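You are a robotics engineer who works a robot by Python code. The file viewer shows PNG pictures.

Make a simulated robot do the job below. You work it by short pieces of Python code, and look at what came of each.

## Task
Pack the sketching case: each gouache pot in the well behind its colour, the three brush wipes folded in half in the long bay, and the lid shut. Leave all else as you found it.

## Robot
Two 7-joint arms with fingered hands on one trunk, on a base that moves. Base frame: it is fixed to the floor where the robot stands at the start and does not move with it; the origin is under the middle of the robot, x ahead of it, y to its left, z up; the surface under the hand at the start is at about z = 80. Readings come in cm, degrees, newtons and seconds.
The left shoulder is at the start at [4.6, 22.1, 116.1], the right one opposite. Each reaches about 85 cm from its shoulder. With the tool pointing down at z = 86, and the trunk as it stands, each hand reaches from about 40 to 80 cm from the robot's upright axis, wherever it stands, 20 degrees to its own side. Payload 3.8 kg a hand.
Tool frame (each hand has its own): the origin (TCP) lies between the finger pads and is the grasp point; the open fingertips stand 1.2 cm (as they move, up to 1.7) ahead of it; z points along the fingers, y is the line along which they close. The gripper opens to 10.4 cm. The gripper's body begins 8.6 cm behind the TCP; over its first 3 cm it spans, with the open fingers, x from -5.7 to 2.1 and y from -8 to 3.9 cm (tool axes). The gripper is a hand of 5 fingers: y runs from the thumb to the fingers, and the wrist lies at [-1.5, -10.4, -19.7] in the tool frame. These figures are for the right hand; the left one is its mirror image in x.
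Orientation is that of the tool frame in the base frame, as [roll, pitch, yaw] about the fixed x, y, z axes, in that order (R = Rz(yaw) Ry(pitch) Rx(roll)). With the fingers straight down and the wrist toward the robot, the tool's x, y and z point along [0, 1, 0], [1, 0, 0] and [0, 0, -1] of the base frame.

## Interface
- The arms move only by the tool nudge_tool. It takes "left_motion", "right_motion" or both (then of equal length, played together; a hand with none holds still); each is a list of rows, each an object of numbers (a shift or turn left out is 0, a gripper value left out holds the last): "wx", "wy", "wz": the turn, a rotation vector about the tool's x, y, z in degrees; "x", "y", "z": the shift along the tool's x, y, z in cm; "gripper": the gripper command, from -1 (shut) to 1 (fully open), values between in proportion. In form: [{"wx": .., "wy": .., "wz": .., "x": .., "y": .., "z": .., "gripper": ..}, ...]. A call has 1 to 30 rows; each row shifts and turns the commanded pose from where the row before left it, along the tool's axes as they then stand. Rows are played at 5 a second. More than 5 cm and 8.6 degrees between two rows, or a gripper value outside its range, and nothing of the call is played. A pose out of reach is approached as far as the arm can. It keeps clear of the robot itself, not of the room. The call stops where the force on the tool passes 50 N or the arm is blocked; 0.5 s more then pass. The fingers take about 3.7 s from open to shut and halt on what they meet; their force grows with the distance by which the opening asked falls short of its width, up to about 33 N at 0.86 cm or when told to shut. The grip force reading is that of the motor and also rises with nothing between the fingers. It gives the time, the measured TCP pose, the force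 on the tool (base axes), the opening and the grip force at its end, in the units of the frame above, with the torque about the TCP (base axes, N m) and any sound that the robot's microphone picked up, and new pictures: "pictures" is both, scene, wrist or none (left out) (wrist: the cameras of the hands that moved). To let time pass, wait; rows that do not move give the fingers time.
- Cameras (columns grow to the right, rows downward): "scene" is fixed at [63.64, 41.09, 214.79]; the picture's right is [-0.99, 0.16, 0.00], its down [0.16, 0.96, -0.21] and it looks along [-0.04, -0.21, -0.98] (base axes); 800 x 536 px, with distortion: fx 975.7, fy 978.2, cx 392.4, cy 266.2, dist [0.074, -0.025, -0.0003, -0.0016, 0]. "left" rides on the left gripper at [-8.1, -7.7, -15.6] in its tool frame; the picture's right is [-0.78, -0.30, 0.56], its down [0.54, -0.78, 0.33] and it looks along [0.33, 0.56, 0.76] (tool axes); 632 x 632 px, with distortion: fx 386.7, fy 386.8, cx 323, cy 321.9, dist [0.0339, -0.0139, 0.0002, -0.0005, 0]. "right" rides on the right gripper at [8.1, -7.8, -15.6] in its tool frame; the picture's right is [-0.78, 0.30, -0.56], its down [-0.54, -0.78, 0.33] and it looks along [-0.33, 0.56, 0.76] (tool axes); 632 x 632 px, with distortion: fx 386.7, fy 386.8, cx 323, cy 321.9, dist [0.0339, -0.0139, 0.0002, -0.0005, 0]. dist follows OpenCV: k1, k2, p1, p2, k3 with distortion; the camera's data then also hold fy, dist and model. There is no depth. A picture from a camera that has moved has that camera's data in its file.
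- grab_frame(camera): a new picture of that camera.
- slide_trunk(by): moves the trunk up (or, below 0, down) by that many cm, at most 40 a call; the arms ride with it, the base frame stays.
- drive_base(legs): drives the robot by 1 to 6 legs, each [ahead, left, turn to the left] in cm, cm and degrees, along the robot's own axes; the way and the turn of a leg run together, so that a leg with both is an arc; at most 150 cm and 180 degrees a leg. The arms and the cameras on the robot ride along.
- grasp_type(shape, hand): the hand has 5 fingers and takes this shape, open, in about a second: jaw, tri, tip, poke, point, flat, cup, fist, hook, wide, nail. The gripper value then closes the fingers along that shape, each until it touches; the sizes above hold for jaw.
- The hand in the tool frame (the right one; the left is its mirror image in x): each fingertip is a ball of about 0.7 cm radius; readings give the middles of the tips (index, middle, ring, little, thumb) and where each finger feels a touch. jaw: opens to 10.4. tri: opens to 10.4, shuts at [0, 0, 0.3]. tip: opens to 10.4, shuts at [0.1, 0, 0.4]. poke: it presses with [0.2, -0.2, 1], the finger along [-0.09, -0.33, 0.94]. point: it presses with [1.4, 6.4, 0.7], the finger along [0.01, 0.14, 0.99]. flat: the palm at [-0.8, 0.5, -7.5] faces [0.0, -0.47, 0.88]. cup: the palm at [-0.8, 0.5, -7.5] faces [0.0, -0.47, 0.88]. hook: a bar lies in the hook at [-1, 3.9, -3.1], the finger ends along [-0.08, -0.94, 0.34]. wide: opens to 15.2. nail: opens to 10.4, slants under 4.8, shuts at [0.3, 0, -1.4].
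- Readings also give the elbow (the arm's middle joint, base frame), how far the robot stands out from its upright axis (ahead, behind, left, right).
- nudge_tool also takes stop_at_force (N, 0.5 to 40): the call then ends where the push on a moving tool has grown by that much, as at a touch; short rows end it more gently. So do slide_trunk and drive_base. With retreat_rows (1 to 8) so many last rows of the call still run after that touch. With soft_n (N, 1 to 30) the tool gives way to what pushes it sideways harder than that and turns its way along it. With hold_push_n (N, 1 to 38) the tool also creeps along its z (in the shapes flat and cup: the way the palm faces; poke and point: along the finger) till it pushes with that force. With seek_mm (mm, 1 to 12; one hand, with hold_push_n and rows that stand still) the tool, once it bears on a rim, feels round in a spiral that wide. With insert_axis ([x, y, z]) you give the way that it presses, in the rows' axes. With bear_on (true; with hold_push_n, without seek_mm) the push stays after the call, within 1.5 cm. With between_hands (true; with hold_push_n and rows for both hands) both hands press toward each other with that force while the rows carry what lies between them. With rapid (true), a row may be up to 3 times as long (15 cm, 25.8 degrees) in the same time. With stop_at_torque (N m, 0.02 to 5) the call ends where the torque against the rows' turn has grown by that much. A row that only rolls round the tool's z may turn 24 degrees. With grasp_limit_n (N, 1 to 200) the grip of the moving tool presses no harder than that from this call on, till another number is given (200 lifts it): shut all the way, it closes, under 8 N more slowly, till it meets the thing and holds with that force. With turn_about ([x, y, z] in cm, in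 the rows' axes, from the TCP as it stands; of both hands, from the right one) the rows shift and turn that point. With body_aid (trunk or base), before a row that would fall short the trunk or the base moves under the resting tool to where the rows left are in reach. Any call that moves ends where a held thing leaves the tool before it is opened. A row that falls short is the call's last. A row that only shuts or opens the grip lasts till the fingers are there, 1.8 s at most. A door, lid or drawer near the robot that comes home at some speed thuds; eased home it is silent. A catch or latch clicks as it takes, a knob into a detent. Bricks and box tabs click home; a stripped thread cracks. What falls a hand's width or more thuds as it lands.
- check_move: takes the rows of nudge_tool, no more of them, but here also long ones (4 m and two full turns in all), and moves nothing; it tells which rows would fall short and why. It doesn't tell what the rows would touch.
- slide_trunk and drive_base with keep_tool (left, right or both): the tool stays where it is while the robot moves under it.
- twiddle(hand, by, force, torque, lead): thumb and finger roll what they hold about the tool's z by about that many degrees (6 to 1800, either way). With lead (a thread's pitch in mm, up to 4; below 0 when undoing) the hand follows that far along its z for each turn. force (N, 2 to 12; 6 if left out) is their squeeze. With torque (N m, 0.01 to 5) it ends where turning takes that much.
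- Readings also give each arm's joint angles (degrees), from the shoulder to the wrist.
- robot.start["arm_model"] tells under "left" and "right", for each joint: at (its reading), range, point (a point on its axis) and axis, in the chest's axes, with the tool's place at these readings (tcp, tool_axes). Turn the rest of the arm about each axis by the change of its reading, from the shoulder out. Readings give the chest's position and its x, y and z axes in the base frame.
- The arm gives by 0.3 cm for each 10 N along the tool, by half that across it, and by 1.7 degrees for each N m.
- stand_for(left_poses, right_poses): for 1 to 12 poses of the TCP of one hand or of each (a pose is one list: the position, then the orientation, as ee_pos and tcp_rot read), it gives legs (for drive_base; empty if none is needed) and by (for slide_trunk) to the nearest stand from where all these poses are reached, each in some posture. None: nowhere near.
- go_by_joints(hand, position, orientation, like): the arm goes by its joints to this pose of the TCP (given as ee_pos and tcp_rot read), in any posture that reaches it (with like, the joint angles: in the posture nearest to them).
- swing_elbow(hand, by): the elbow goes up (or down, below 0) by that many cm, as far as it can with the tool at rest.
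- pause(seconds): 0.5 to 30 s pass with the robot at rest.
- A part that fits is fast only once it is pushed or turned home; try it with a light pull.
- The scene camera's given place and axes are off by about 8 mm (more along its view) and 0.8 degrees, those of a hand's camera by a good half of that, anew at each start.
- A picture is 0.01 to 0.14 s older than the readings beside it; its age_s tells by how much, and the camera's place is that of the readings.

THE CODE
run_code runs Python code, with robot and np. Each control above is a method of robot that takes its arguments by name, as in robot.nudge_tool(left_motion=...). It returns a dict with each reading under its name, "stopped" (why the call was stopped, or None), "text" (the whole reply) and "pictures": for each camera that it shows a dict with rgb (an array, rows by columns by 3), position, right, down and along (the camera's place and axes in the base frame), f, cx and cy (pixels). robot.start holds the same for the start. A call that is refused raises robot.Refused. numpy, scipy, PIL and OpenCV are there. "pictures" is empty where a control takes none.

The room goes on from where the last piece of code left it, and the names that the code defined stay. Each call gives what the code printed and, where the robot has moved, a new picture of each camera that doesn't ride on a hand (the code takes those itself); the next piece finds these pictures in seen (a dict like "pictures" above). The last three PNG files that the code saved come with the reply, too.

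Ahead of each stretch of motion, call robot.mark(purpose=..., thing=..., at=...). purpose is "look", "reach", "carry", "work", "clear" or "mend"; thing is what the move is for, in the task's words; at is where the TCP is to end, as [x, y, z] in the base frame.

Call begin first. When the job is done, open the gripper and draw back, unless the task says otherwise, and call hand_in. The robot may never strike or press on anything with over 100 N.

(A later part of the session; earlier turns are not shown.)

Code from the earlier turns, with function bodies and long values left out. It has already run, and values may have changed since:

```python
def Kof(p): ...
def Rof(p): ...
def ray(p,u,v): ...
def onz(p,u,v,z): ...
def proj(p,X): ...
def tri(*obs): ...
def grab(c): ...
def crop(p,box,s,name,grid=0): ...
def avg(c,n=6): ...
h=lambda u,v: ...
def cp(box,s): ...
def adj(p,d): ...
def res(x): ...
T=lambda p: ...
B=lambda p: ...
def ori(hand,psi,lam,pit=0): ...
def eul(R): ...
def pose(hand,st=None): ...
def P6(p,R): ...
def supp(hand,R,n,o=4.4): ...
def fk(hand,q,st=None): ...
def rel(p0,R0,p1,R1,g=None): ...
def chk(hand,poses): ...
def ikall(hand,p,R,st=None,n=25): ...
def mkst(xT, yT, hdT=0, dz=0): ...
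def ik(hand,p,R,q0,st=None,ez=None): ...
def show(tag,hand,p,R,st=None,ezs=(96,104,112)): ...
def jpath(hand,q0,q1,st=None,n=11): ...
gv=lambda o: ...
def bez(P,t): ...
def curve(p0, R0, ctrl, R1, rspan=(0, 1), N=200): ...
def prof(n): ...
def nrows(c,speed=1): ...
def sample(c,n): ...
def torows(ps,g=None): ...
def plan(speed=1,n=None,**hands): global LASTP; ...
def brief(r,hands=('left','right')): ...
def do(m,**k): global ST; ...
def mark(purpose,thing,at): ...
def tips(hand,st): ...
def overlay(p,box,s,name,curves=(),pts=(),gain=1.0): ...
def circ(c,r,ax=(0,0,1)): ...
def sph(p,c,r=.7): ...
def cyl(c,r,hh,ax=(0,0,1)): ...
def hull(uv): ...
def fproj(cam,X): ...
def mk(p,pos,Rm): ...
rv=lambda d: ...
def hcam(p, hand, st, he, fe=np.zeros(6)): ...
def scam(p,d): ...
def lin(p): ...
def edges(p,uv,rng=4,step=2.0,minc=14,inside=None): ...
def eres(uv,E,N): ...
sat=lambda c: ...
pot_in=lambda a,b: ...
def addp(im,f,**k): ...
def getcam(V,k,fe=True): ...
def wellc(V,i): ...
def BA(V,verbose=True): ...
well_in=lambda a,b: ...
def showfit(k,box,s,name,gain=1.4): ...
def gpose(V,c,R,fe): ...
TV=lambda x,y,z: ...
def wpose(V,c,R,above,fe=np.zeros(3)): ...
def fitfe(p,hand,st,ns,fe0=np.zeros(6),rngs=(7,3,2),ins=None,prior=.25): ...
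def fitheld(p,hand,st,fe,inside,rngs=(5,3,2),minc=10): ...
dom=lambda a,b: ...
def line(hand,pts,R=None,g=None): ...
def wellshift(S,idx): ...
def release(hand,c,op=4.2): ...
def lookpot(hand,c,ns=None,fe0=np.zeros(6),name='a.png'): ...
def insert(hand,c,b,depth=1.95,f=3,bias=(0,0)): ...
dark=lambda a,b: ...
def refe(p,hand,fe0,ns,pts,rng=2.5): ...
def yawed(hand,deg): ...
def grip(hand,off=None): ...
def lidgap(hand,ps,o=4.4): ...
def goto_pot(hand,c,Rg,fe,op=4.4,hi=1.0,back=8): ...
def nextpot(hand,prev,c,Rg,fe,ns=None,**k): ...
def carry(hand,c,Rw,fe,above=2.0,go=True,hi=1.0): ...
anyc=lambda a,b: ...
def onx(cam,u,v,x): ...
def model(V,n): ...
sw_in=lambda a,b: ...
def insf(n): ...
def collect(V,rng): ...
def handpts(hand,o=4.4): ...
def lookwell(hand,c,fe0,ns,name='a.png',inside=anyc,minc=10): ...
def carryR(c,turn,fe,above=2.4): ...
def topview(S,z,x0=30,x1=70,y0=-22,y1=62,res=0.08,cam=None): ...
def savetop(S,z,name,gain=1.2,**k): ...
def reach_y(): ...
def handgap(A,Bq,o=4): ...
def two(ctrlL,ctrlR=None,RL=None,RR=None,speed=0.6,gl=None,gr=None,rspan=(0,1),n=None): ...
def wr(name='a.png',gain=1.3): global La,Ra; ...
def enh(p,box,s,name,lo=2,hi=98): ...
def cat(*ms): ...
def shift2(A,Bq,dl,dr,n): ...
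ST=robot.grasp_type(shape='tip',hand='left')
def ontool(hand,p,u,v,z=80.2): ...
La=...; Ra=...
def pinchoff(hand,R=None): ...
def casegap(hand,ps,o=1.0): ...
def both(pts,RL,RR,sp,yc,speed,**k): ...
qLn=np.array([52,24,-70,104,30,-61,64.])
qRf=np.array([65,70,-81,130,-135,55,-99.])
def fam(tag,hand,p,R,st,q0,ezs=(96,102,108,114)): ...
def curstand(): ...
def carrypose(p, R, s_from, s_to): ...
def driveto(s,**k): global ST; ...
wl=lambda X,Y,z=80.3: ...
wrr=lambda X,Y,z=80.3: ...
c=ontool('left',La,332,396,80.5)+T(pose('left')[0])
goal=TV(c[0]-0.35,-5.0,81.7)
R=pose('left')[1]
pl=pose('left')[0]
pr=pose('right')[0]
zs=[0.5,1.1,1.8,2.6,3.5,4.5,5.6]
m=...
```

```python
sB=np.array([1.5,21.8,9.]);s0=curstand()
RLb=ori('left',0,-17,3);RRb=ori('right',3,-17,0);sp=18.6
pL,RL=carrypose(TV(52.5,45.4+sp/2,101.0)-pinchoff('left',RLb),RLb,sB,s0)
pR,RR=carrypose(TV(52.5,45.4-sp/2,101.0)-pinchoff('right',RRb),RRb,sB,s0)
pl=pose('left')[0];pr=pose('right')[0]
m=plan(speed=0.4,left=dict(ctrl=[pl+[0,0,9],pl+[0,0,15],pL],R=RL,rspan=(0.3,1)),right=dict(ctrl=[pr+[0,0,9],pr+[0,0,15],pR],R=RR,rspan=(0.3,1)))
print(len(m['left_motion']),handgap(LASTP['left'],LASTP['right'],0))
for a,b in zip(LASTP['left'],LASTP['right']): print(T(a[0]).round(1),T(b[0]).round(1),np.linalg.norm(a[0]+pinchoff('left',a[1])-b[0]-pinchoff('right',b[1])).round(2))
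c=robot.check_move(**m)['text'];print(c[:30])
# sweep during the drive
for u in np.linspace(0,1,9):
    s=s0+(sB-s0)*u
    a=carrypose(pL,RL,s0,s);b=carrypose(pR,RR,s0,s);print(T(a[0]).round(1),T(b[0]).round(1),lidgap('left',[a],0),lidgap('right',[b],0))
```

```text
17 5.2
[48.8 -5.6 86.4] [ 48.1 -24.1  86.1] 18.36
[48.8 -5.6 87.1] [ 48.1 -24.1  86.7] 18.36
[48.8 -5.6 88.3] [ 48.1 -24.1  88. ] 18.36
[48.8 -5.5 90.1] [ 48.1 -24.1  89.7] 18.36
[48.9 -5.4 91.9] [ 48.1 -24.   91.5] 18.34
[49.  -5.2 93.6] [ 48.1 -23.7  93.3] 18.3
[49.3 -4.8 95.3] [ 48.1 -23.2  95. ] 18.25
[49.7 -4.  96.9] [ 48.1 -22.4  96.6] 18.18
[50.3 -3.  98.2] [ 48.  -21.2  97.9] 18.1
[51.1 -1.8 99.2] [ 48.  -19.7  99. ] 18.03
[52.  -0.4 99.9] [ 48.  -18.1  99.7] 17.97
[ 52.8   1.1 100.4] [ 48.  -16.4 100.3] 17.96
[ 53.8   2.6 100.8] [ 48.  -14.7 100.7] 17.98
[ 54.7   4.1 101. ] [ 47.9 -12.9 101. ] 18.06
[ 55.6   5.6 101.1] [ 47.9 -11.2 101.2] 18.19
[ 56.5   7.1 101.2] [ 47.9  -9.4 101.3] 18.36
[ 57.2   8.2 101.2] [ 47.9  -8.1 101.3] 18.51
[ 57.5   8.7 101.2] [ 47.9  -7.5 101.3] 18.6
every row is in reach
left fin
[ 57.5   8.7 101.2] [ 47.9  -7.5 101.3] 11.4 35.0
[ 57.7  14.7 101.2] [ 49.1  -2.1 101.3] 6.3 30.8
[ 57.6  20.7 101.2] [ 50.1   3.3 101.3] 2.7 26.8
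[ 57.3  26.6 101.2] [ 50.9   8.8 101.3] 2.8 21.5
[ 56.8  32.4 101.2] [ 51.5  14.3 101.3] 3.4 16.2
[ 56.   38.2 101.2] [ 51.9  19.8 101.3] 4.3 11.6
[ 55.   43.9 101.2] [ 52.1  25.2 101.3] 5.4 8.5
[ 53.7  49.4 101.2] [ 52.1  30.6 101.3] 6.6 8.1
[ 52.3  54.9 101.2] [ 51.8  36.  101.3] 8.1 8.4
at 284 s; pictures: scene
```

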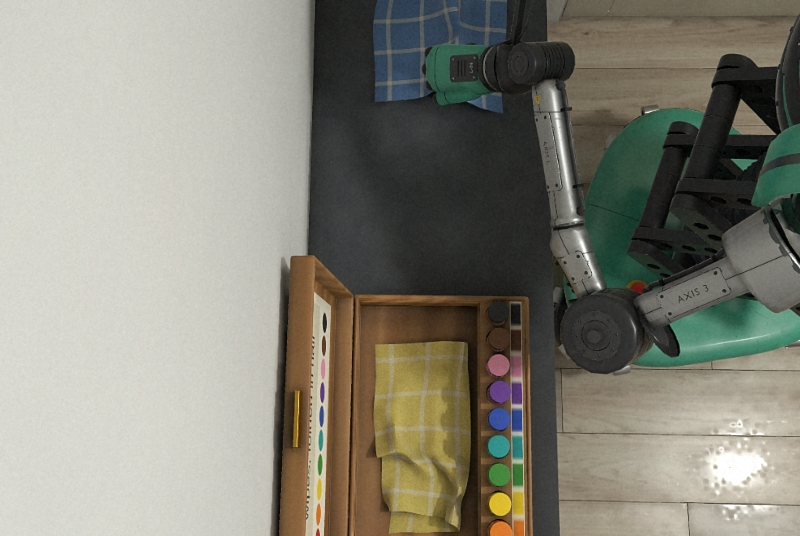

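```python
def keepspan(sp1,gl=None,gr=None):
    A,Bq=LASTP['left'],LASTP['right'];n=len(A)-1
    d0=np.linalg.norm(A[0][0]+pinchoff('left',A[0][1])-Bq[0][0]-pinchoff('right',Bq[0][1]))
    for i in range(1,n+1):
        v=A[i][0]+pinchoff('left',A[i][1])-Bq[i][0]-pinchoff('right',Bq[i][1]);d=np.linalg.norm(v);e=(d0+(sp1-d0)*i/n-d)/2*v/d
        A[i]=(A[i][0]+e,A[i][1]);Bq[i]=(Bq[i][0]-e,Bq[i][1])
    return {'left_motion':torows(A,gl),'right_motion':torows(Bq,gr)}
pL,RL=carrypose(TV(51.5,45.4+sp/2,101.0)-pinchoff('left',RLb),RLb,sB,s0)
pR,RR=carrypose(TV(51.5,45.4-sp/2,101.0)-pinchoff('right',RRb),RRb,sB,s0)
m=plan(speed=0.42,left=dict(ctrl=[pl+[0,0,9],pl+[0,0,15],pL],R=RL,rspan=(0.3,1)),right=dict(ctrl=[pr+[0,0,9],pr+[0,0,15],pR],R=RR,rspan=(0.3,1)))
m=keepspan(18.6)
c=robot.check_move(**m)['text'];print(c[:30])
if c.startswith('every row'):
    mark('carry','blue brush wipe',pL)
    do(m)
    for hd in ('left','right'):
        tp=np.array(ST[hd+'_fingertips']);print(tp[[0,4]],np.linalg.norm(tp[0]-tp[4]))
    wr(gain=1.5)
```

```text
every row is in reach
left fin
t 287.7 stopped: None base [-2.12, 5.22, -30.0] chest [-1.52, 4.95, 116.75] out [59.0, 34.0, 55.0, 37.0]
  left T [ 56.69   9.12 101.15] rot [177.1, 17.0, 50.3] F [0.2, 0.1, 0.1] open 0.82 grip 6.5 elbT [ 29.  43. 108.] q [ 51.  63. -30. 108.  74. -69.  28.]
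  right T [ 47.01  -6.99 101.28] rot [-180.0, -16.8, 54.0] F [0.9, 0.1, -0.2] open 0.2 grip 7.1 elbT [ 16. -35. 113.] q [  88.   23.  -75.  107. -132.   86.  -90.]
  > left joints allow a turn about the tool's z of: [120.0, -170.0]
  > right joints allow a turn about the tool's z of: [310.0, -60.0]
[[-0.07  0.9   0.28]
 [-0.08 -0.48  0.12]] 1.389280389266328
[[-0.02  1.36  0.31]
 [ 0.09  0.1   0.28]] 1.2651482126612676
at 288 s; pictures: scene, a.png
```

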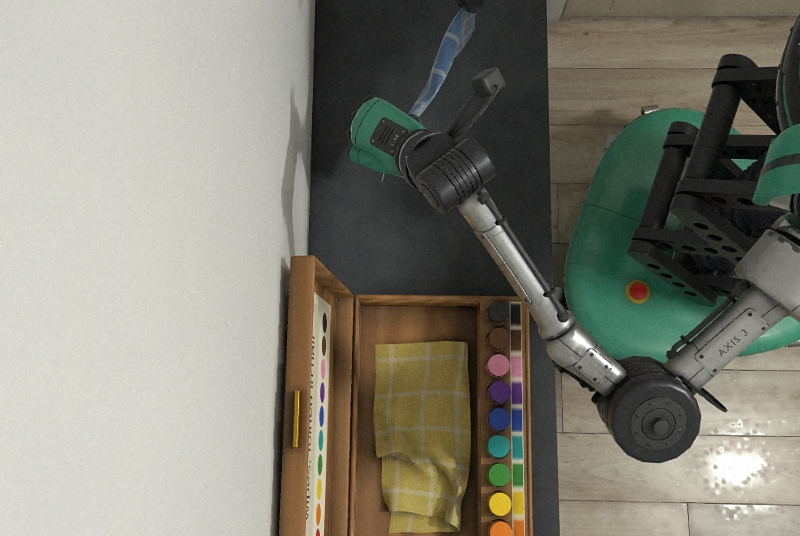

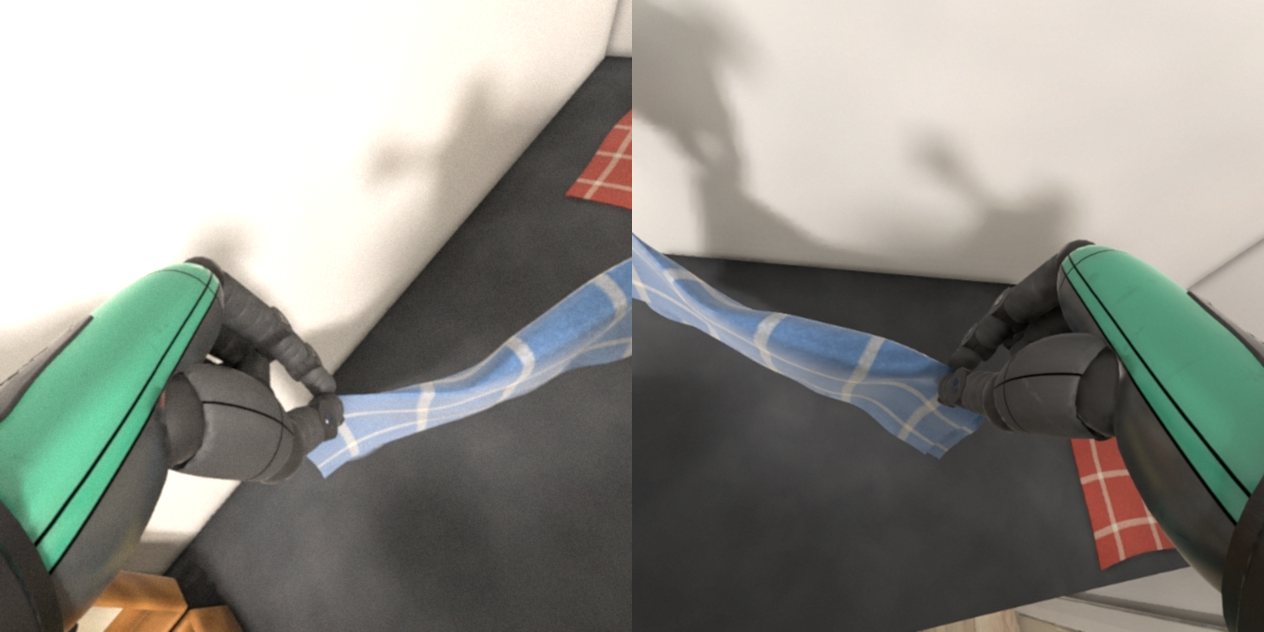

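```python
mark('carry','blue brush wipe',TV(51.5,54.7,101))
driveto(sB)
for hd in ('left','right'):
    tp=np.array(ST[hd+'_fingertips']);print(tp[[0,4]],np.linalg.norm(tp[0]-tp[4]))
wr(gain=1.3)
```

```text
t 290.4 stopped: None base [5.52, 21.58, -1.0] chest [5.94, 21.77, 116.75] out [59.0, 36.0, 55.0, 37.0]
  left T [ 51.53  55.15 101.12] rot [177.2, 17.1, 79.7] F [0.3, 0.6, 0.0] open 0.82 grip 7.0 elbT [ 11.  72. 108.] q [ 51.  63. -30. 108.  74. -69.  29.]
  right T [ 50.99  36.35 101.33] rot [-180.0, -16.8, 83.3] F [0.5, 0.3, 0.0] open 0.2 grip 6.4 elbT [ 38.  -3. 113.] q [  88.   23.  -75.  107. -131.   86.  -90.]
stand [ 1.83 22.2   8.63]
[[-0.07  0.9   0.28]
 [-0.08 -0.48  0.12]] 1.389280389266328
[[-0.02  1.36  0.31]
 [-0.02  0.04  0.28]] 1.3203408650799233
at 291 s; pictures: scene, a.png
```

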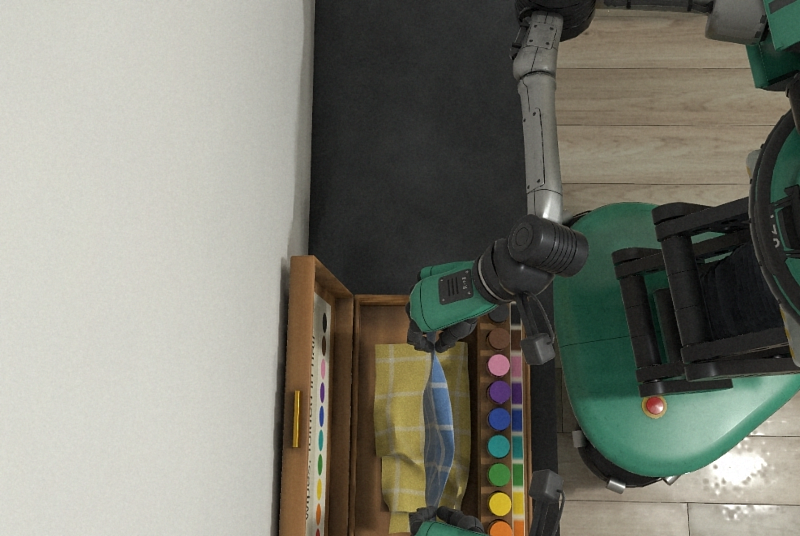

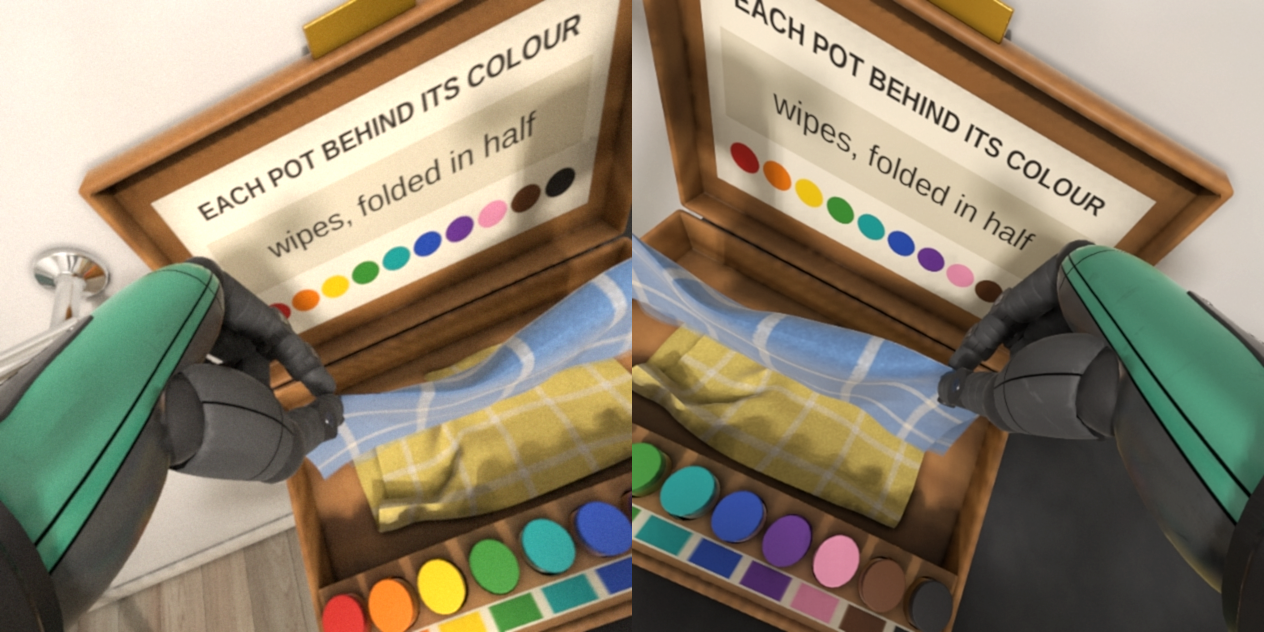

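```python
RL=ori('left',0,-15,4);RR=ori('right',3,-15,0)
m=both([(56.5,45.4,100.5),(58.9,45.4,95.5)],RL,RR,18.7,45.4,0.35)
print(len(m['left_motion']),handgap(LASTP['left'],LASTP['right'],0),lidgap('left',LASTP['left'],0),lidgap('right',LASTP['right'],0))
c=robot.check_move(**m)['text'];print(c[:30])
if c.startswith('every row'):
    mark('carry','blue brush wipe',LASTP['left'][-1][0])
    do(m)
    wr()
```

```text
8 4.8 0.9 1.2
every row is in reach
left fin
t 295.3 stopped: None base [5.52, 21.56, -1.0] chest [5.93, 21.64, 116.76] out [66.0, 36.0, 51.0, 37.0]
  left T [58.73 54.74 95.71] rot [175.9, 15.2, 79.2] F [0.3, 0.0, 0.0] open 0.82 grip 6.9 elbT [ 16.  68. 105.] q [ 56.  50. -37.  92.  64. -65.  22.]
  right T [58.21 35.85 95.93] rot [179.9, -15.1, 83.5] F [0.7, 0.1, -0.3] open 0.2 grip 6.7 elbT [ 38.  -2. 111.] q [  85.   21.  -79.   92. -134.   75.  -98.]
  > left joints allow a turn about the tool's z of: [90.0, -140.0]
  > right joints allow a turn about the tool's z of: [90.0, -50.0]
at 295 s; pictures: scene, a.png
```

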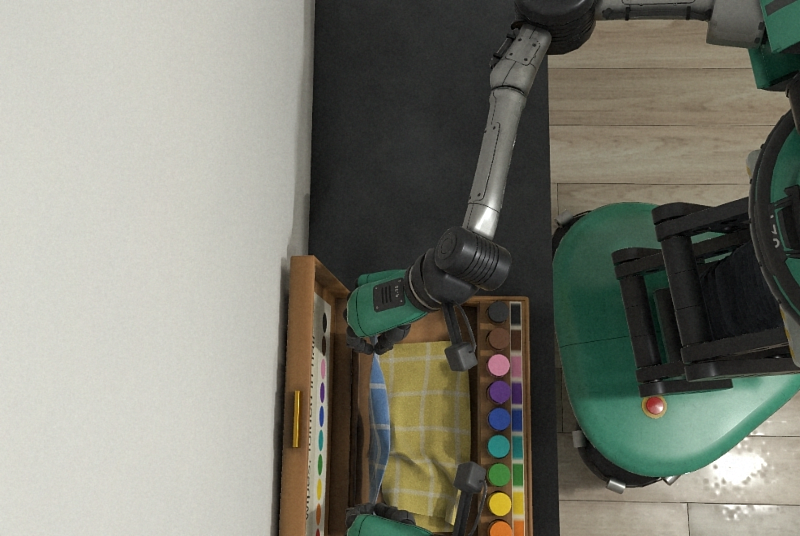

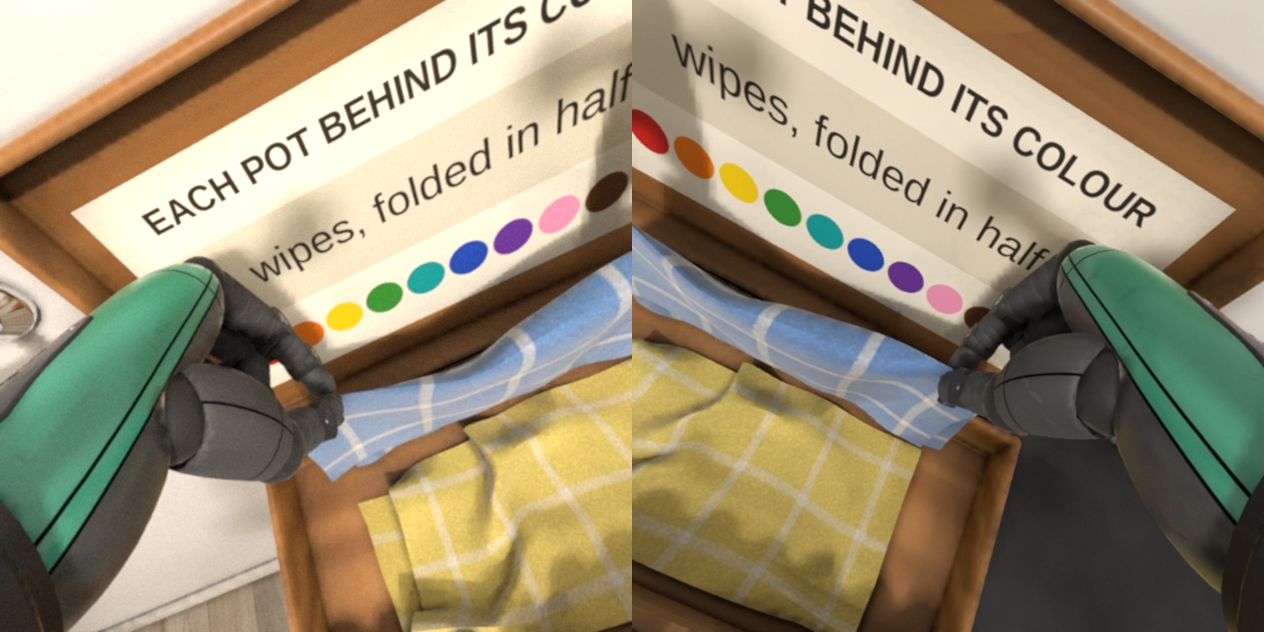

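```python
RL=ori('left',0,-14,-16);RR=ori('right',3,-14,-18)
m=both([(57.3,45.4,92.9),(50.8,45.4,89.6),(49.3,45.4,83.3)],RL,RR,18.9,45.4,0.3)
print(len(m['left_motion']),handgap(LASTP['left'],LASTP['right'],2),casegap('left',LASTP['left'],2),casegap('right',LASTP['right'],2),lidgap('left',LASTP['left'][1:],0),lidgap('right',LASTP['right'][1:],0))
c=robot.check_move(**m)['text'];print(c[:30])
if c.startswith('every row'):
    mark('carry','blue brush wipe',LASTP['left'][-1][0])
    do(m,stop_at_force=8)
    wr()
```

```text
14 4.1 0.6 0.4 1.1 1.3
every row is in reach
left fin
t 302.2 stopped: None base [5.52, 21.56, -1.0] chest [5.93, 21.64, 116.76] out [59.0, 36.0, 53.0, 36.0]
  left T [49.07 55.02 83.52] rot [-163.8, 13.4, 84.3] F [0.2, 0.2, 0.4] open 0.82 grip 6.8 elbT [ 12.  69. 103.] q [ 45.  55. -41.  96.  67. -71.  25.]
  right T [48.67 35.92 83.8 ] rot [-161.3, -13.0, 78.7] F [0.6, -0.5, -0.3] open 0.2 grip 6.9 elbT [ 37.  -2. 106.] q [  75.   20.  -83.   94. -128.   75.  -94.]
  > left joints allow a turn about the tool's z of: [100.0, -140.0]
  > right joints allow a turn about the tool's z of: [90.0, -50.0]
at 302 s; pictures: scene, a.png
```

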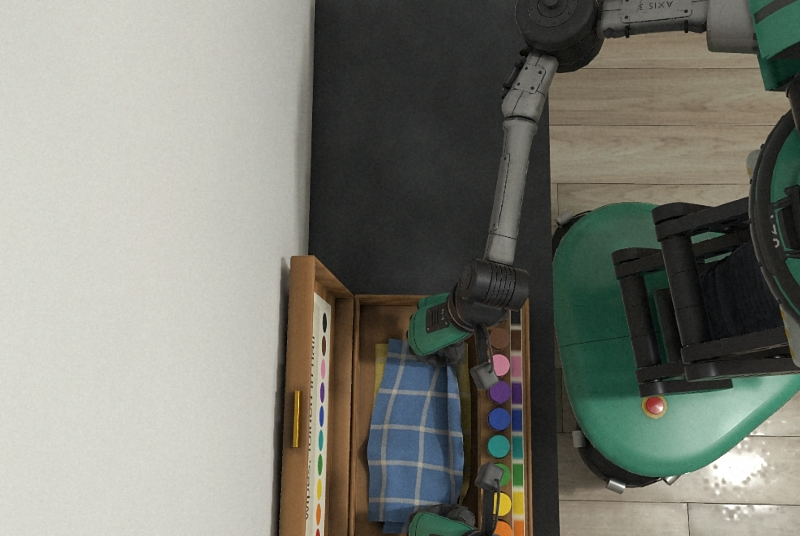

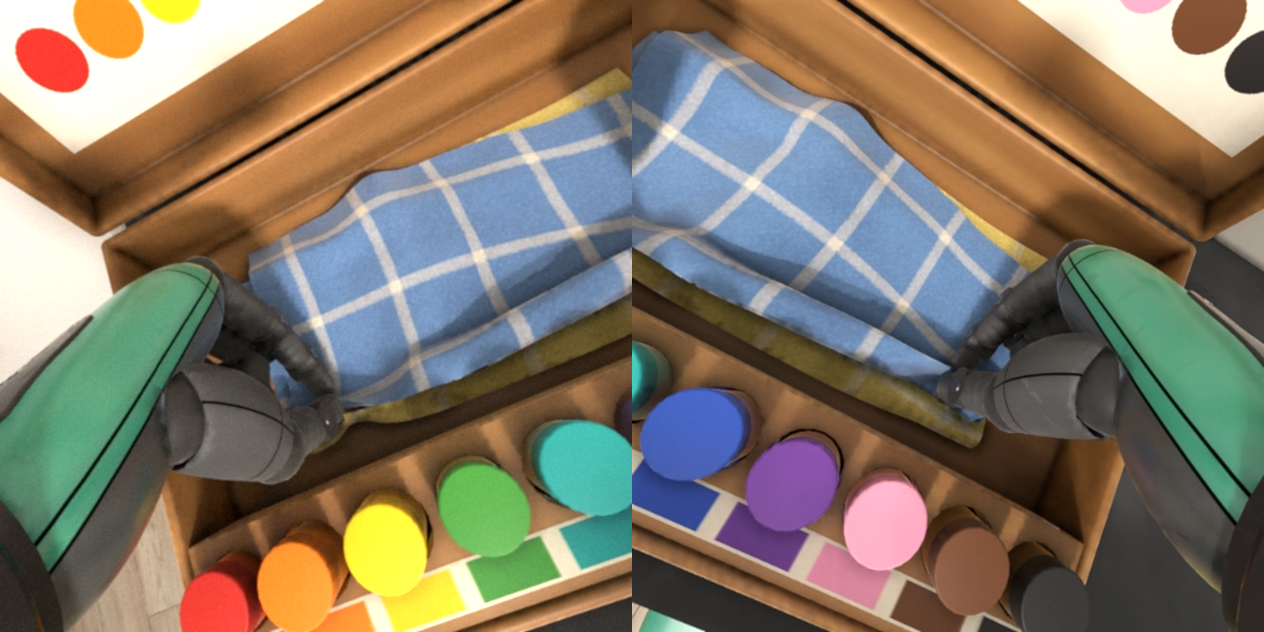

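```python
pl=pose('left')[0];pr=pose('right')[0]
mark('clear','blue brush wipe',pl+[0,0,7])
do({'left_motion':[{'gripper':gv(2.4)}],'right_motion':[{'gripper':gv(1.9)}]})
m={**line('left',[pl+TV(0.05*z,0,z) for z in (1.2,3.6,6.5)]),**line('right',[pr+TV(0.05*z,0,z) for z in (1.2,3.6,6.5)])}
do(m)
wr()
overlay(Ra,(0,80,400,460),3,'b.png',gain=1.3)
S=avg('scene',4)
savetop(S,82,'c.png',x0=36,x1=66,y0=25,y1=65,res=0.04,gain=1.3)
```

```text
t 303.2 stopped: None base [5.52, 21.56, -1.0] chest [5.93, 21.64, 116.76] out [59.0, 36.0, 53.0, 36.0]
  left T [49.1  55.04 83.5 ] rot [-163.8, 13.3, 84.3] F [0.3, 0.4, 0.3] open 2.62 grip 0.0 elbT [ 12.  69. 103.] q [ 45.  55. -41.  96.  67. -71.  24.]
  right T [48.69 35.9  83.82] rot [-161.4, -13.0, 78.8] F [0.4, -0.7, -0.4] open 1.7 grip 0.0 elbT [ 37.  -2. 106.] q [  75.   20.  -83.   94. -128.   75.  -94.]
  > left_mean force: [0.25, 0.24, 0.28]
  > right_mean force: [0.48, -0.75, -0.37]
  > left joints allow a turn about the tool's z of: [100.0, -140.0]
  > right joints allow a turn about the tool's z of: [90.0, -50.0]
t 304.7 stopped: None base [5.52, 21.56, -1.0] chest [5.92, 21.64, 116.73] out [59.0, 36.0, 53.0, 36.0]
  left T [49.41 55.01 90.06] rot [-163.8, 13.3, 84.3] F [0.2, 0.0, 0.1] open 2.65 grip 0.1 elbT [ 13.  70. 105.] q [ 51.  56. -40.  98.  70. -78.  27.]
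  right T [48.98 35.87 90.22] rot [-161.4, -13.0, 78.8] F [0.4, -0.7, -0.5] open 1.7 grip 0.0 elbT [ 38.  -2. 108.] q [  79.   21.  -78.   96. -123.   82.  -95.]
  > left joints allow a turn about the tool's z of: [100.0, -140.0]
  > right joints allow a turn about the tool's z of: [100.0, -60.0]
at 305 s; pictures: scene, a.png, b.png, c.png
```

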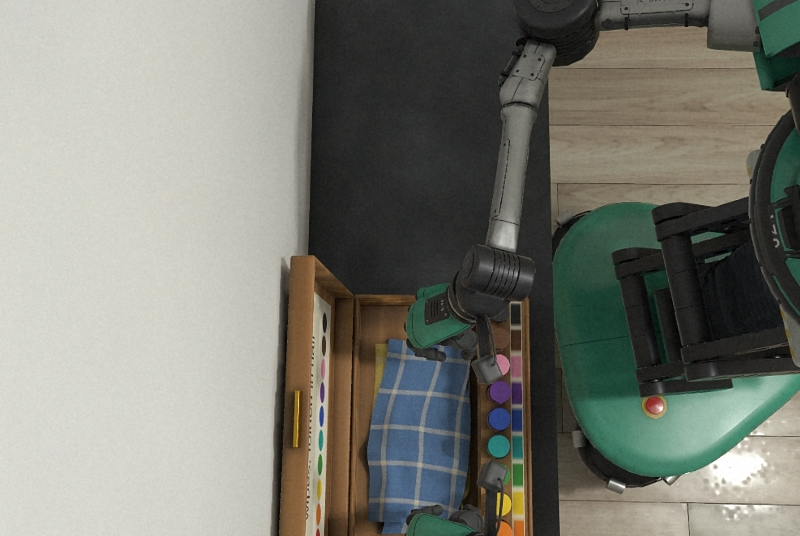

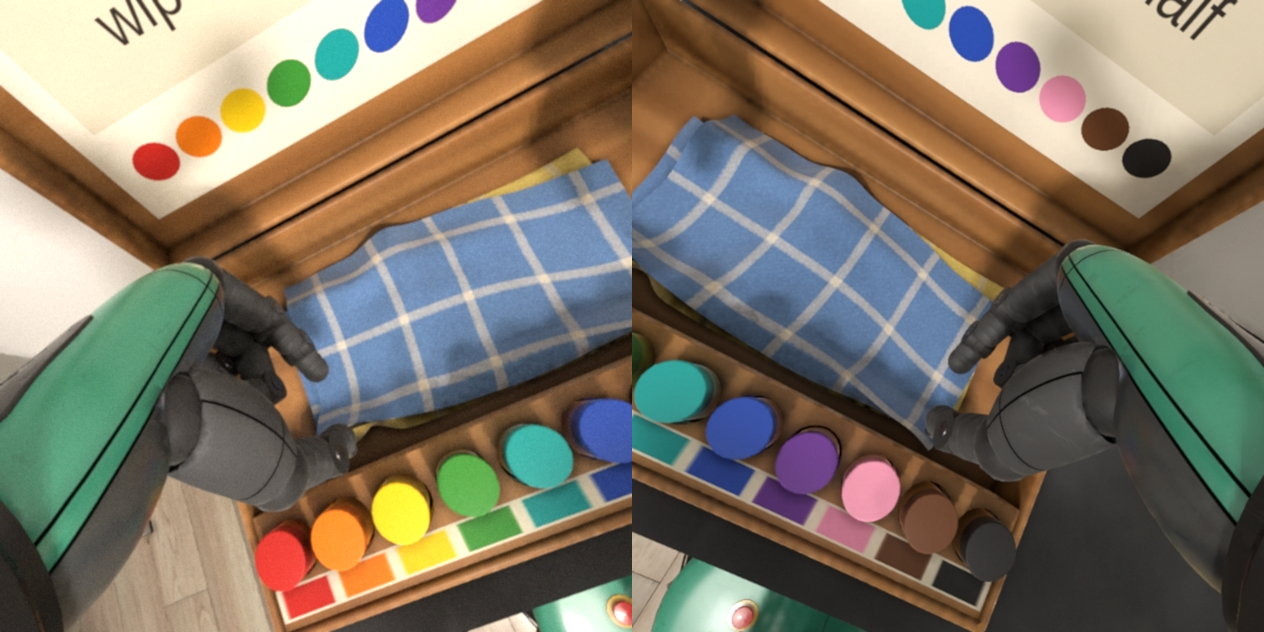

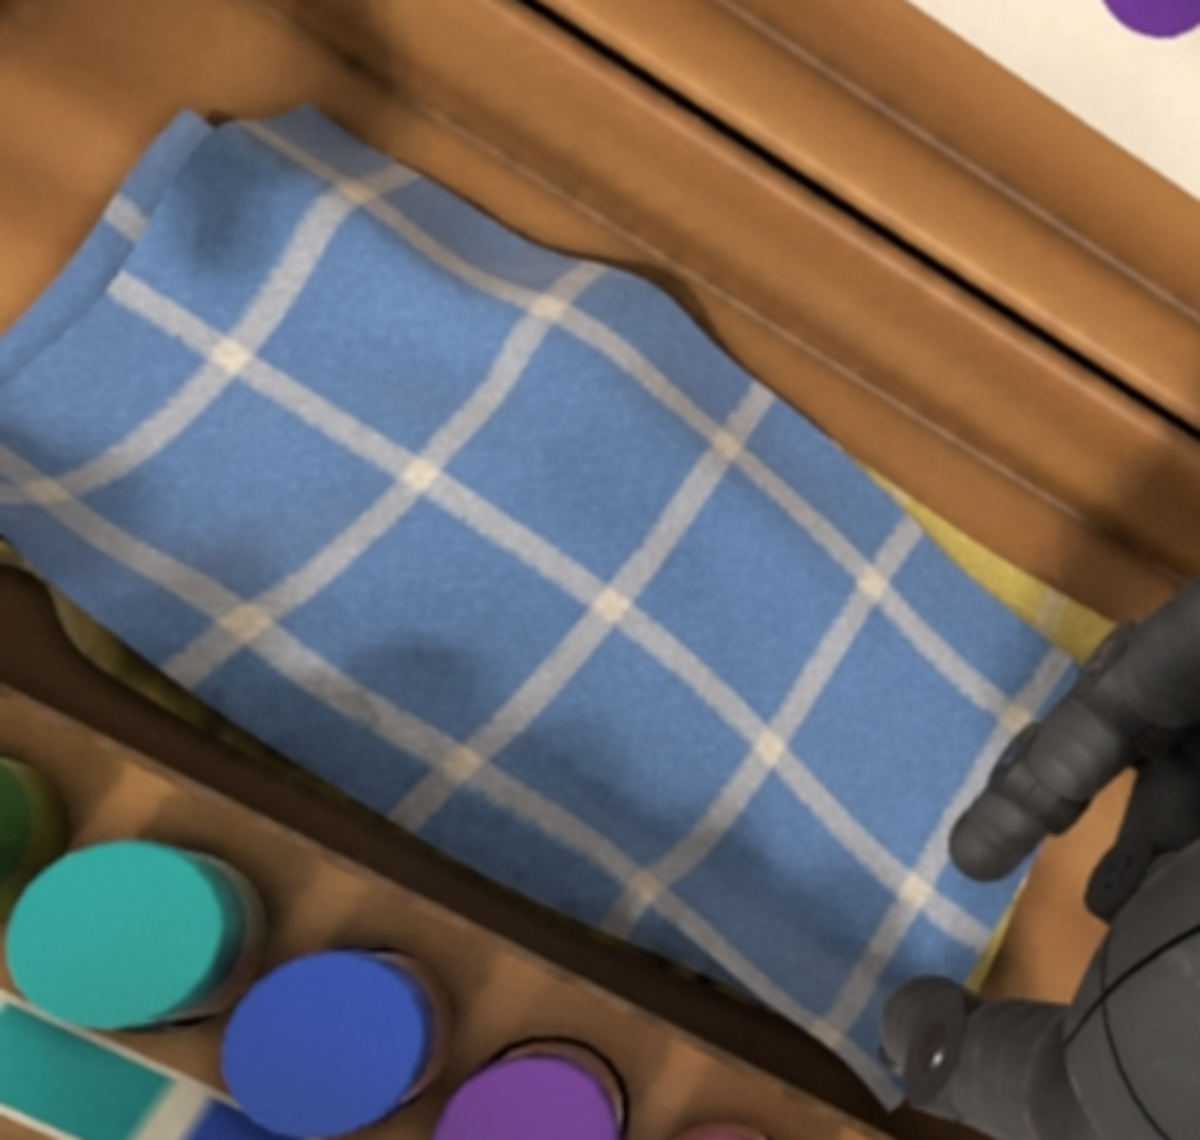

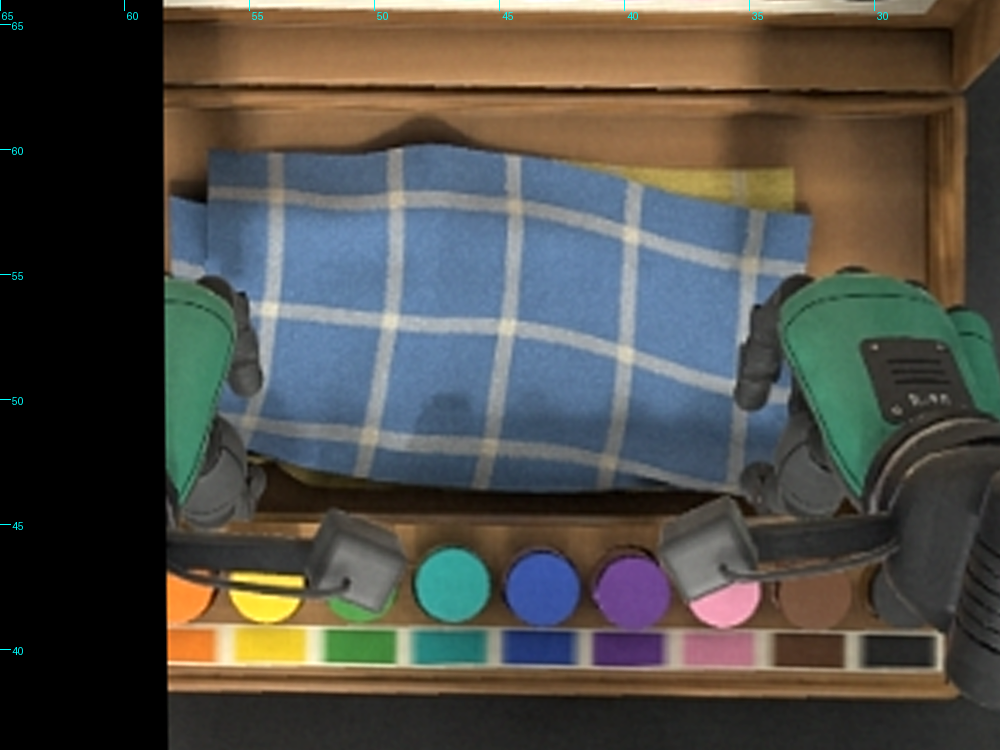

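```python
for stand in [(0.5,4,-20),(0,6,-25),(-1,3,-25),(1.5,7,-22)]:
    st=mkst(*stand);print(stand)
    fam('Rwait','right',TV(47,-42,100),ori('right',-15,-5),st,qRf,(108,114,120))
    fam('Rwait2','right',TV(47,-38,106),ori('right',-15,-10),st,qRf,(112,118,124))
    fam('Rpinch','right',TV(48.3,-24.5,81.3),ori('right',-3,-17),st,qRf,(106,))
    fam('Lred','left',TV(48.5,-31.5,81.3),ori('left',0,-19,-1),st,qLn,(100,106))
print(handgap([(TV(48.5,-31.5,81.3),ori('left',0,-19)),(TV(48.5,-31.5,92),ori('left',0,-19))],[(TV(47,-42,100),ori('right',-15,-5))]*2,4))
print(handgap([(TV(48.5,-31.5,81.3),ori('left',0,-19)),(TV(48.5,-25,92),ori('left',0,-19))],[(TV(47,-42,100),ori('right',-15,-5))]*2,4))
print(handgap([(TV(48.5,-31.5,81.3),ori('left',0,-19)),(TV(48.5,-25,92),ori('left',0,-19))],[(TV(47,-38,106),ori('right',-15,-10))]*2,4))
P=handpts('right',4)
for p,R in [(TV(47,-42,100),ori('right',-15,-5)),(TV(47,-38,106),ori('right',-15,-10))]:
    X=T(P[:,:3]@R.T+p);print((X[:,1]-P[:,3]).min())
```

```text
(0.5, 4, -20)
   Rwait [  64.   55.  -41.   97. -119.   77. -154.] err 0.00 elbT [  5. -45. 108.]
   Rwait [  86.   63.  -71.   97. -108.   65. -148.] err 0.00 elbT [  4. -47. 114.]
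   Rwait [ 114.   63. -106.   97.  -98.   54. -145.] err 0.00 elbT [  3. -47. 120.]
   Rwait2 [  78.   57.  -51.   99. -109.   78. -146.] err 0.00 elbT [  6. -46. 112.]
   Rwait2 [ 103.   62.  -82.   99.  -98.   66. -143.] err 0.00 elbT [  4. -47. 118.]
   Rwait2 [ 129.   60. -115.   99.  -87.   55. -142.] err 0.00 elbT [  3. -46. 124.]
   Rpinch [  67.   50.  -79.   98. -120.   41. -138.] err 0.00 elbT [  8. -44. 106.]
   Lred [ 61.  -8. -70.  63.  11. -73.  94.] err 0.00 elbT [ 32.   9. 100.]
   Lred [ 77.  -6. -93.  63.  32. -68. 109.] err 0.00 elbT [ 36.   9. 106.]
(0, 6, -25)
   Rwait [  70.   46.  -45.   88. -119.   76. -159.] err 0.00 elbT [  5. -42. 108.]
   Rwait [  89.   53.  -73.   88. -106.   64. -154.] err 0.00 elbT [  4. -44. 114.]
   Rwait [ 111.   54. -103.   88.  -94.   53. -152.] err 0.00 elbT [  3. -44. 120.]
   Rwait2 [  81.   48.  -53.   90. -110.   77. -151.] err 0.00 elbT [  6. -43. 112.]
   Rwait2 [ 101.   53.  -81.   90.  -97.   65. -148.] err 0.00 elbT [  4. -44. 118.]
   Rwait2 [ 123.   52. -110.   90.  -84.   54. -148.] err 0.00 elbT [  3. -43. 124.]
   Rpinch [  71.   43.  -81.   90. -114.   41. -147.] err 0.00 elbT [  7. -41. 106.]
   Lred [ 61.  -6. -67.  62.  10. -74.  95.] err 0.00 elbT [ 33.   9. 100.]
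   Lred [ 77.  -3. -91.  62.  32. -69. 109.] err 0.00 elbT [ 36.   9. 106.]
(-1, 3, -25)
   Rwait [  71.   44.  -48.   90. -121.   77. -155.] err 0.00 elbT [  5. -45. 108.]
   Rwait [  89.   51.  -73.   90. -109.   65. -149.] err 0.00 elbT [  4. -46. 114.]
   Rwait [ 110.   52. -102.   90.  -97.   54. -146.] err 0.00 elbT [  3. -46. 120.]
   Rwait2 [  82.   45.  -55.   92. -112.   78. -147.] err 0.00 elbT [  6. -45. 112.]
   Rwait2 [ 101.   51.  -81.   92. -100.   66. -144.] err 0.00 elbT [  4. -46. 118.]
   Rwait2 [ 122.   50. -108.   92.  -87.   54. -143.] err 0.00 elbT [  3. -46. 124.]
   Rpinch [  72.   39.  -83.   90. -118.   41. -141.] err 0.00 elbT [  7. -43. 106.]
   Lred [ 62.   1. -71.  70.  15. -75.  97.] err 0.00 elbT [ 34.   9. 100.]
   Lred [ 77.   4. -92.  70.  32. -69. 111.] err 0.00 elbT [ 37.   9. 106.]
(1.5, 7, -22)
   Rwait [  65.   54.  -41.   93. -117.   76. -159.] err 0.00 elbT [  5. -42. 108.]
   Rwait [  86.   62.  -71.   93. -105.   64. -154.] err 0.00 elbT [  4. -44. 114.]
   Rwait [ 114.   62. -106.   93.  -94.   53. -152.] err 0.00 elbT [  3. -44. 120.]
   Rwait2 [  78.   56.  -50.   95. -107.   77. -151.] err 0.00 elbT [  6. -43. 112.]
   Rwait2 [ 102.   62.  -82.   95.  -96.   65. -149.] err 0.00 elbT [  4. -44. 118.]
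   Rwait2 [ 129.   60. -116.   95.  -84.   54. -149.] err 0.00 elbT [  3. -43. 124.]
   Rpinch [  66.   51.  -77.   96. -115.   41. -146.] err 0.00 elbT [  7. -41. 106.]
   Lred [ 59. -14. -65.  56.   6. -73.  93.] err 0.00 elbT [ 32.   9. 100.]
   Lred [ 76. -10. -92.  56.  32. -68. 108.] err 0.00 elbT [ 36.   9. 106.]
-0.1
2.1
4.3
-48.891991977799215
-45.635076962196806
at 305 s; pictures: none, as the robot has not moved
```

```python
sD=np.array([0,5,-25.]);s0=curstand()
hL=(TV(46,-20,92),ori('left',0,-19,-1));hR=(TV(41.5,-37,109),ori('right',-15,-10))
print(handgap([hL,(TV(48.5,-28,87),hL[1]),(TV(48.5,-31.5,84),hL[1]),(TV(48.5,-31.5,81.3),hL[1])],[hR]*4,4))
fam('Rwait','right',*hR,mkst(*sD),qRf,(112,118,124))
pL,RL=carrypose(*hL,sD,s0);pR,RR=carrypose(*hR,sD,s0);print(T(pL),T(pR))
pl=pose('left')[0];pr=pose('right')[0]
m=plan(speed=0.85,left=dict(ctrl=[pl+TV(0,-4,5),pL+[0,0,2],pL],R=RL,g=gv(4.2)),right=dict(ctrl=[pr+TV(0,-6,6),pR+[0,0,-3],pR],R=RR,g=gv(4.2)))
print(len(m['left_motion']),handgap(LASTP['left'],LASTP['right'],4),casegap('left',LASTP['left'],4),casegap('right',LASTP['right'],4),lidgap('left',LASTP['left'],4),lidgap('right',LASTP['right'],4))
for a,b in zip(LASTP['left'],LASTP['right']): print(T(a[0]).round(1),T(b[0]).round(1),handgap([a],[b],4))
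c=robot.check_move(**m)['text'];print(c[:300])
for u in np.linspace(0,1,6):
    s=s0+(sD-s0)*u
    a=carrypose(pL,RL,s0,s);b=carrypose(pR,RR,s0,s);P=handpts('right',4);X=T(P[:,:3]@b[1].T+b[0])
    print(T(a[0]).round(1),T(b[0]).round(1),lidgap('left',[a],4),(X[:,0]+P[:,3]).max().round(1),(X[:,1]-P[:,3]).min().round(1))
```

```text
3.2
   Rwait [  78.   55.  -46.  103. -107.   84. -146.] err 0.00 elbT [  2. -45. 112.]
   Rwait [ 101.   62.  -75.  103.  -96.   72. -144.] err 0.00 elbT [ -0. -46. 118.]
   Rwait [ 129.   61. -109.  103.  -86.   60. -143.] err 0.00 elbT [ -2. -45. 124.]
[53.98 26.84 92.  ] [ 59.65  10.2  109.  ]
11 3.9 4.9 5.2 5.1 6.3
[49.4 55.  90.1] [49.  35.9 90.2] 3.9
[49.5 54.2 90.8] [49.  34.9 91.1] 4.0
[49.7 52.2 91.9] [49.5 32.9 92.7] 4.0
[50.1 49.1 92.7] [50.4 30.  94.8] 3.9
[50.6 45.9 93.2] [51.5 27.  96.8] 3.9
[51.1 42.7 93.5] [52.8 24.1 98.7] 4.2
[51.7 39.5 93.7] [ 54.1  21.1 100.5] 4.8
[52.3 36.3 93.6] [ 55.5  18.2 102.4] 5.6
[52.8 33.1 93.5] [ 57.   15.3 104.3] 6.8
[53.4 29.9 93.1] [ 58.4  12.6 106.3] 8.3
[53.8 27.7 92.6] [ 59.3  10.8 107.9] 9.6
[54.  26.8 92. ] [ 59.6  10.2 109. ] 9.5
every row is in reach
left fingertips at the last pose, as now bent (base frame): [[59.5, 18.1, 91.5], [56.4, 19.4, 96.1], [55.4, 20.9, 96.3], [54.8, 22.1, 96.7], [55.9, 16.5, 91.7]]
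right fingertips at the last pose, as now bent (base frame): [[62.2, 0.5, 108.4], [60.4, -1.8, 113.4], [60.4, -3.5, 1
[54.  26.8 92. ] [ 59.6  10.2 109. ] 5.1 64.7 -2.8
[53.8 17.3 92. ] [ 57.5   0.1 109. ] 8.7 62.6 -11.9
[52.9  7.7 92. ] [ 54.5  -9.8 109. ] 15.6 59.7 -20.6
[51.3 -1.7 92. ] [ 50.9 -19.3 109. ] 23.6 56.1 -28.9
[ 49. -11.  92.] [ 46.5 -28.4 109. ] 32.5 51.7 -36.8
[ 46. -20.  92.] [ 41.5 -37.  109. ] 41.8 46.6 -44.6
at 305 s; pictures: scene
```

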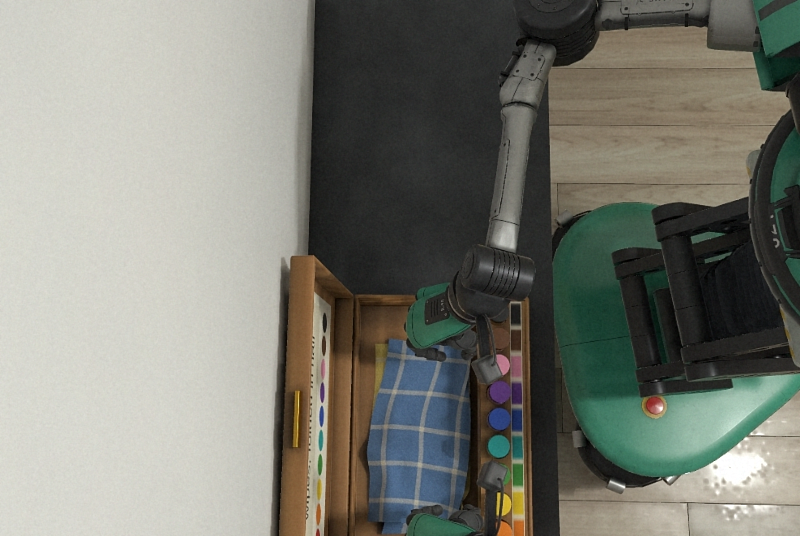

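```python
mark('reach','red brush wipe',hL[0])
do(m)
e=T(carrypose(np.array(ST['right_elbow']),np.eye(3),curstand(),sD)[0]);print('elbow at D',e)
if e[1]>-47.5:
    driveto(sD)
    wr(gain=1.6)
```

```text
t 307.4 stopped: None base [5.51, 21.57, -1.0] chest [5.93, 21.63, 116.75] out [61.0, 36.0, 35.0, 53.0]
  left T [53.98 26.76 91.92] rot [-178.8, 18.8, 114.5] F [0.4, -0.1, 0.2] open 4.35 grip 0.1 elbT [ 25.  54. 100.] q [ 59.  17. -61. 105.  18. -96.  94.]
  right T [ 59.65  10.07 108.89] rot [-179.9, -10.5, 99.3] F [0.1, 0.3, 0.0] open 3.9 grip 0.1 elbT [ 30. -20. 115.] q [  89.   59.  -60.  102. -101.   76. -145.]
  > left joints allow a turn about the tool's z of: [240.0, -90.0]
  > right joints allow a turn about the tool's z of: [140.0, -20.0]
elbow at D [  0.36 -45.58 115.3 ]
t 309.8 stopped: None base [1.23, 5.37, -34.0] chest [1.17, 4.66, 116.77] out [61.0, 36.0, 35.0, 54.0]
  left T [ 46.24 -19.65  91.93] rot [-178.9, 18.7, 81.2] F [-0.1, 0.0, 0.2] open 4.35 grip 0.0 elbT [ 37.  19. 100.] q [ 59.  17. -61. 105.  18. -96.  94.]
  right T [ 41.85 -36.77 108.81] rot [-179.9, -10.2, 66.2] F [-0.2, 0.3, -0.2] open 3.9 grip 0.1 elbT [  1. -46. 115.] q [  89.   59.  -60.  102. -101.   77. -145.]
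stand [  0.31   5.5  -24.37]
at 310 s; pictures: scene, a.png
```

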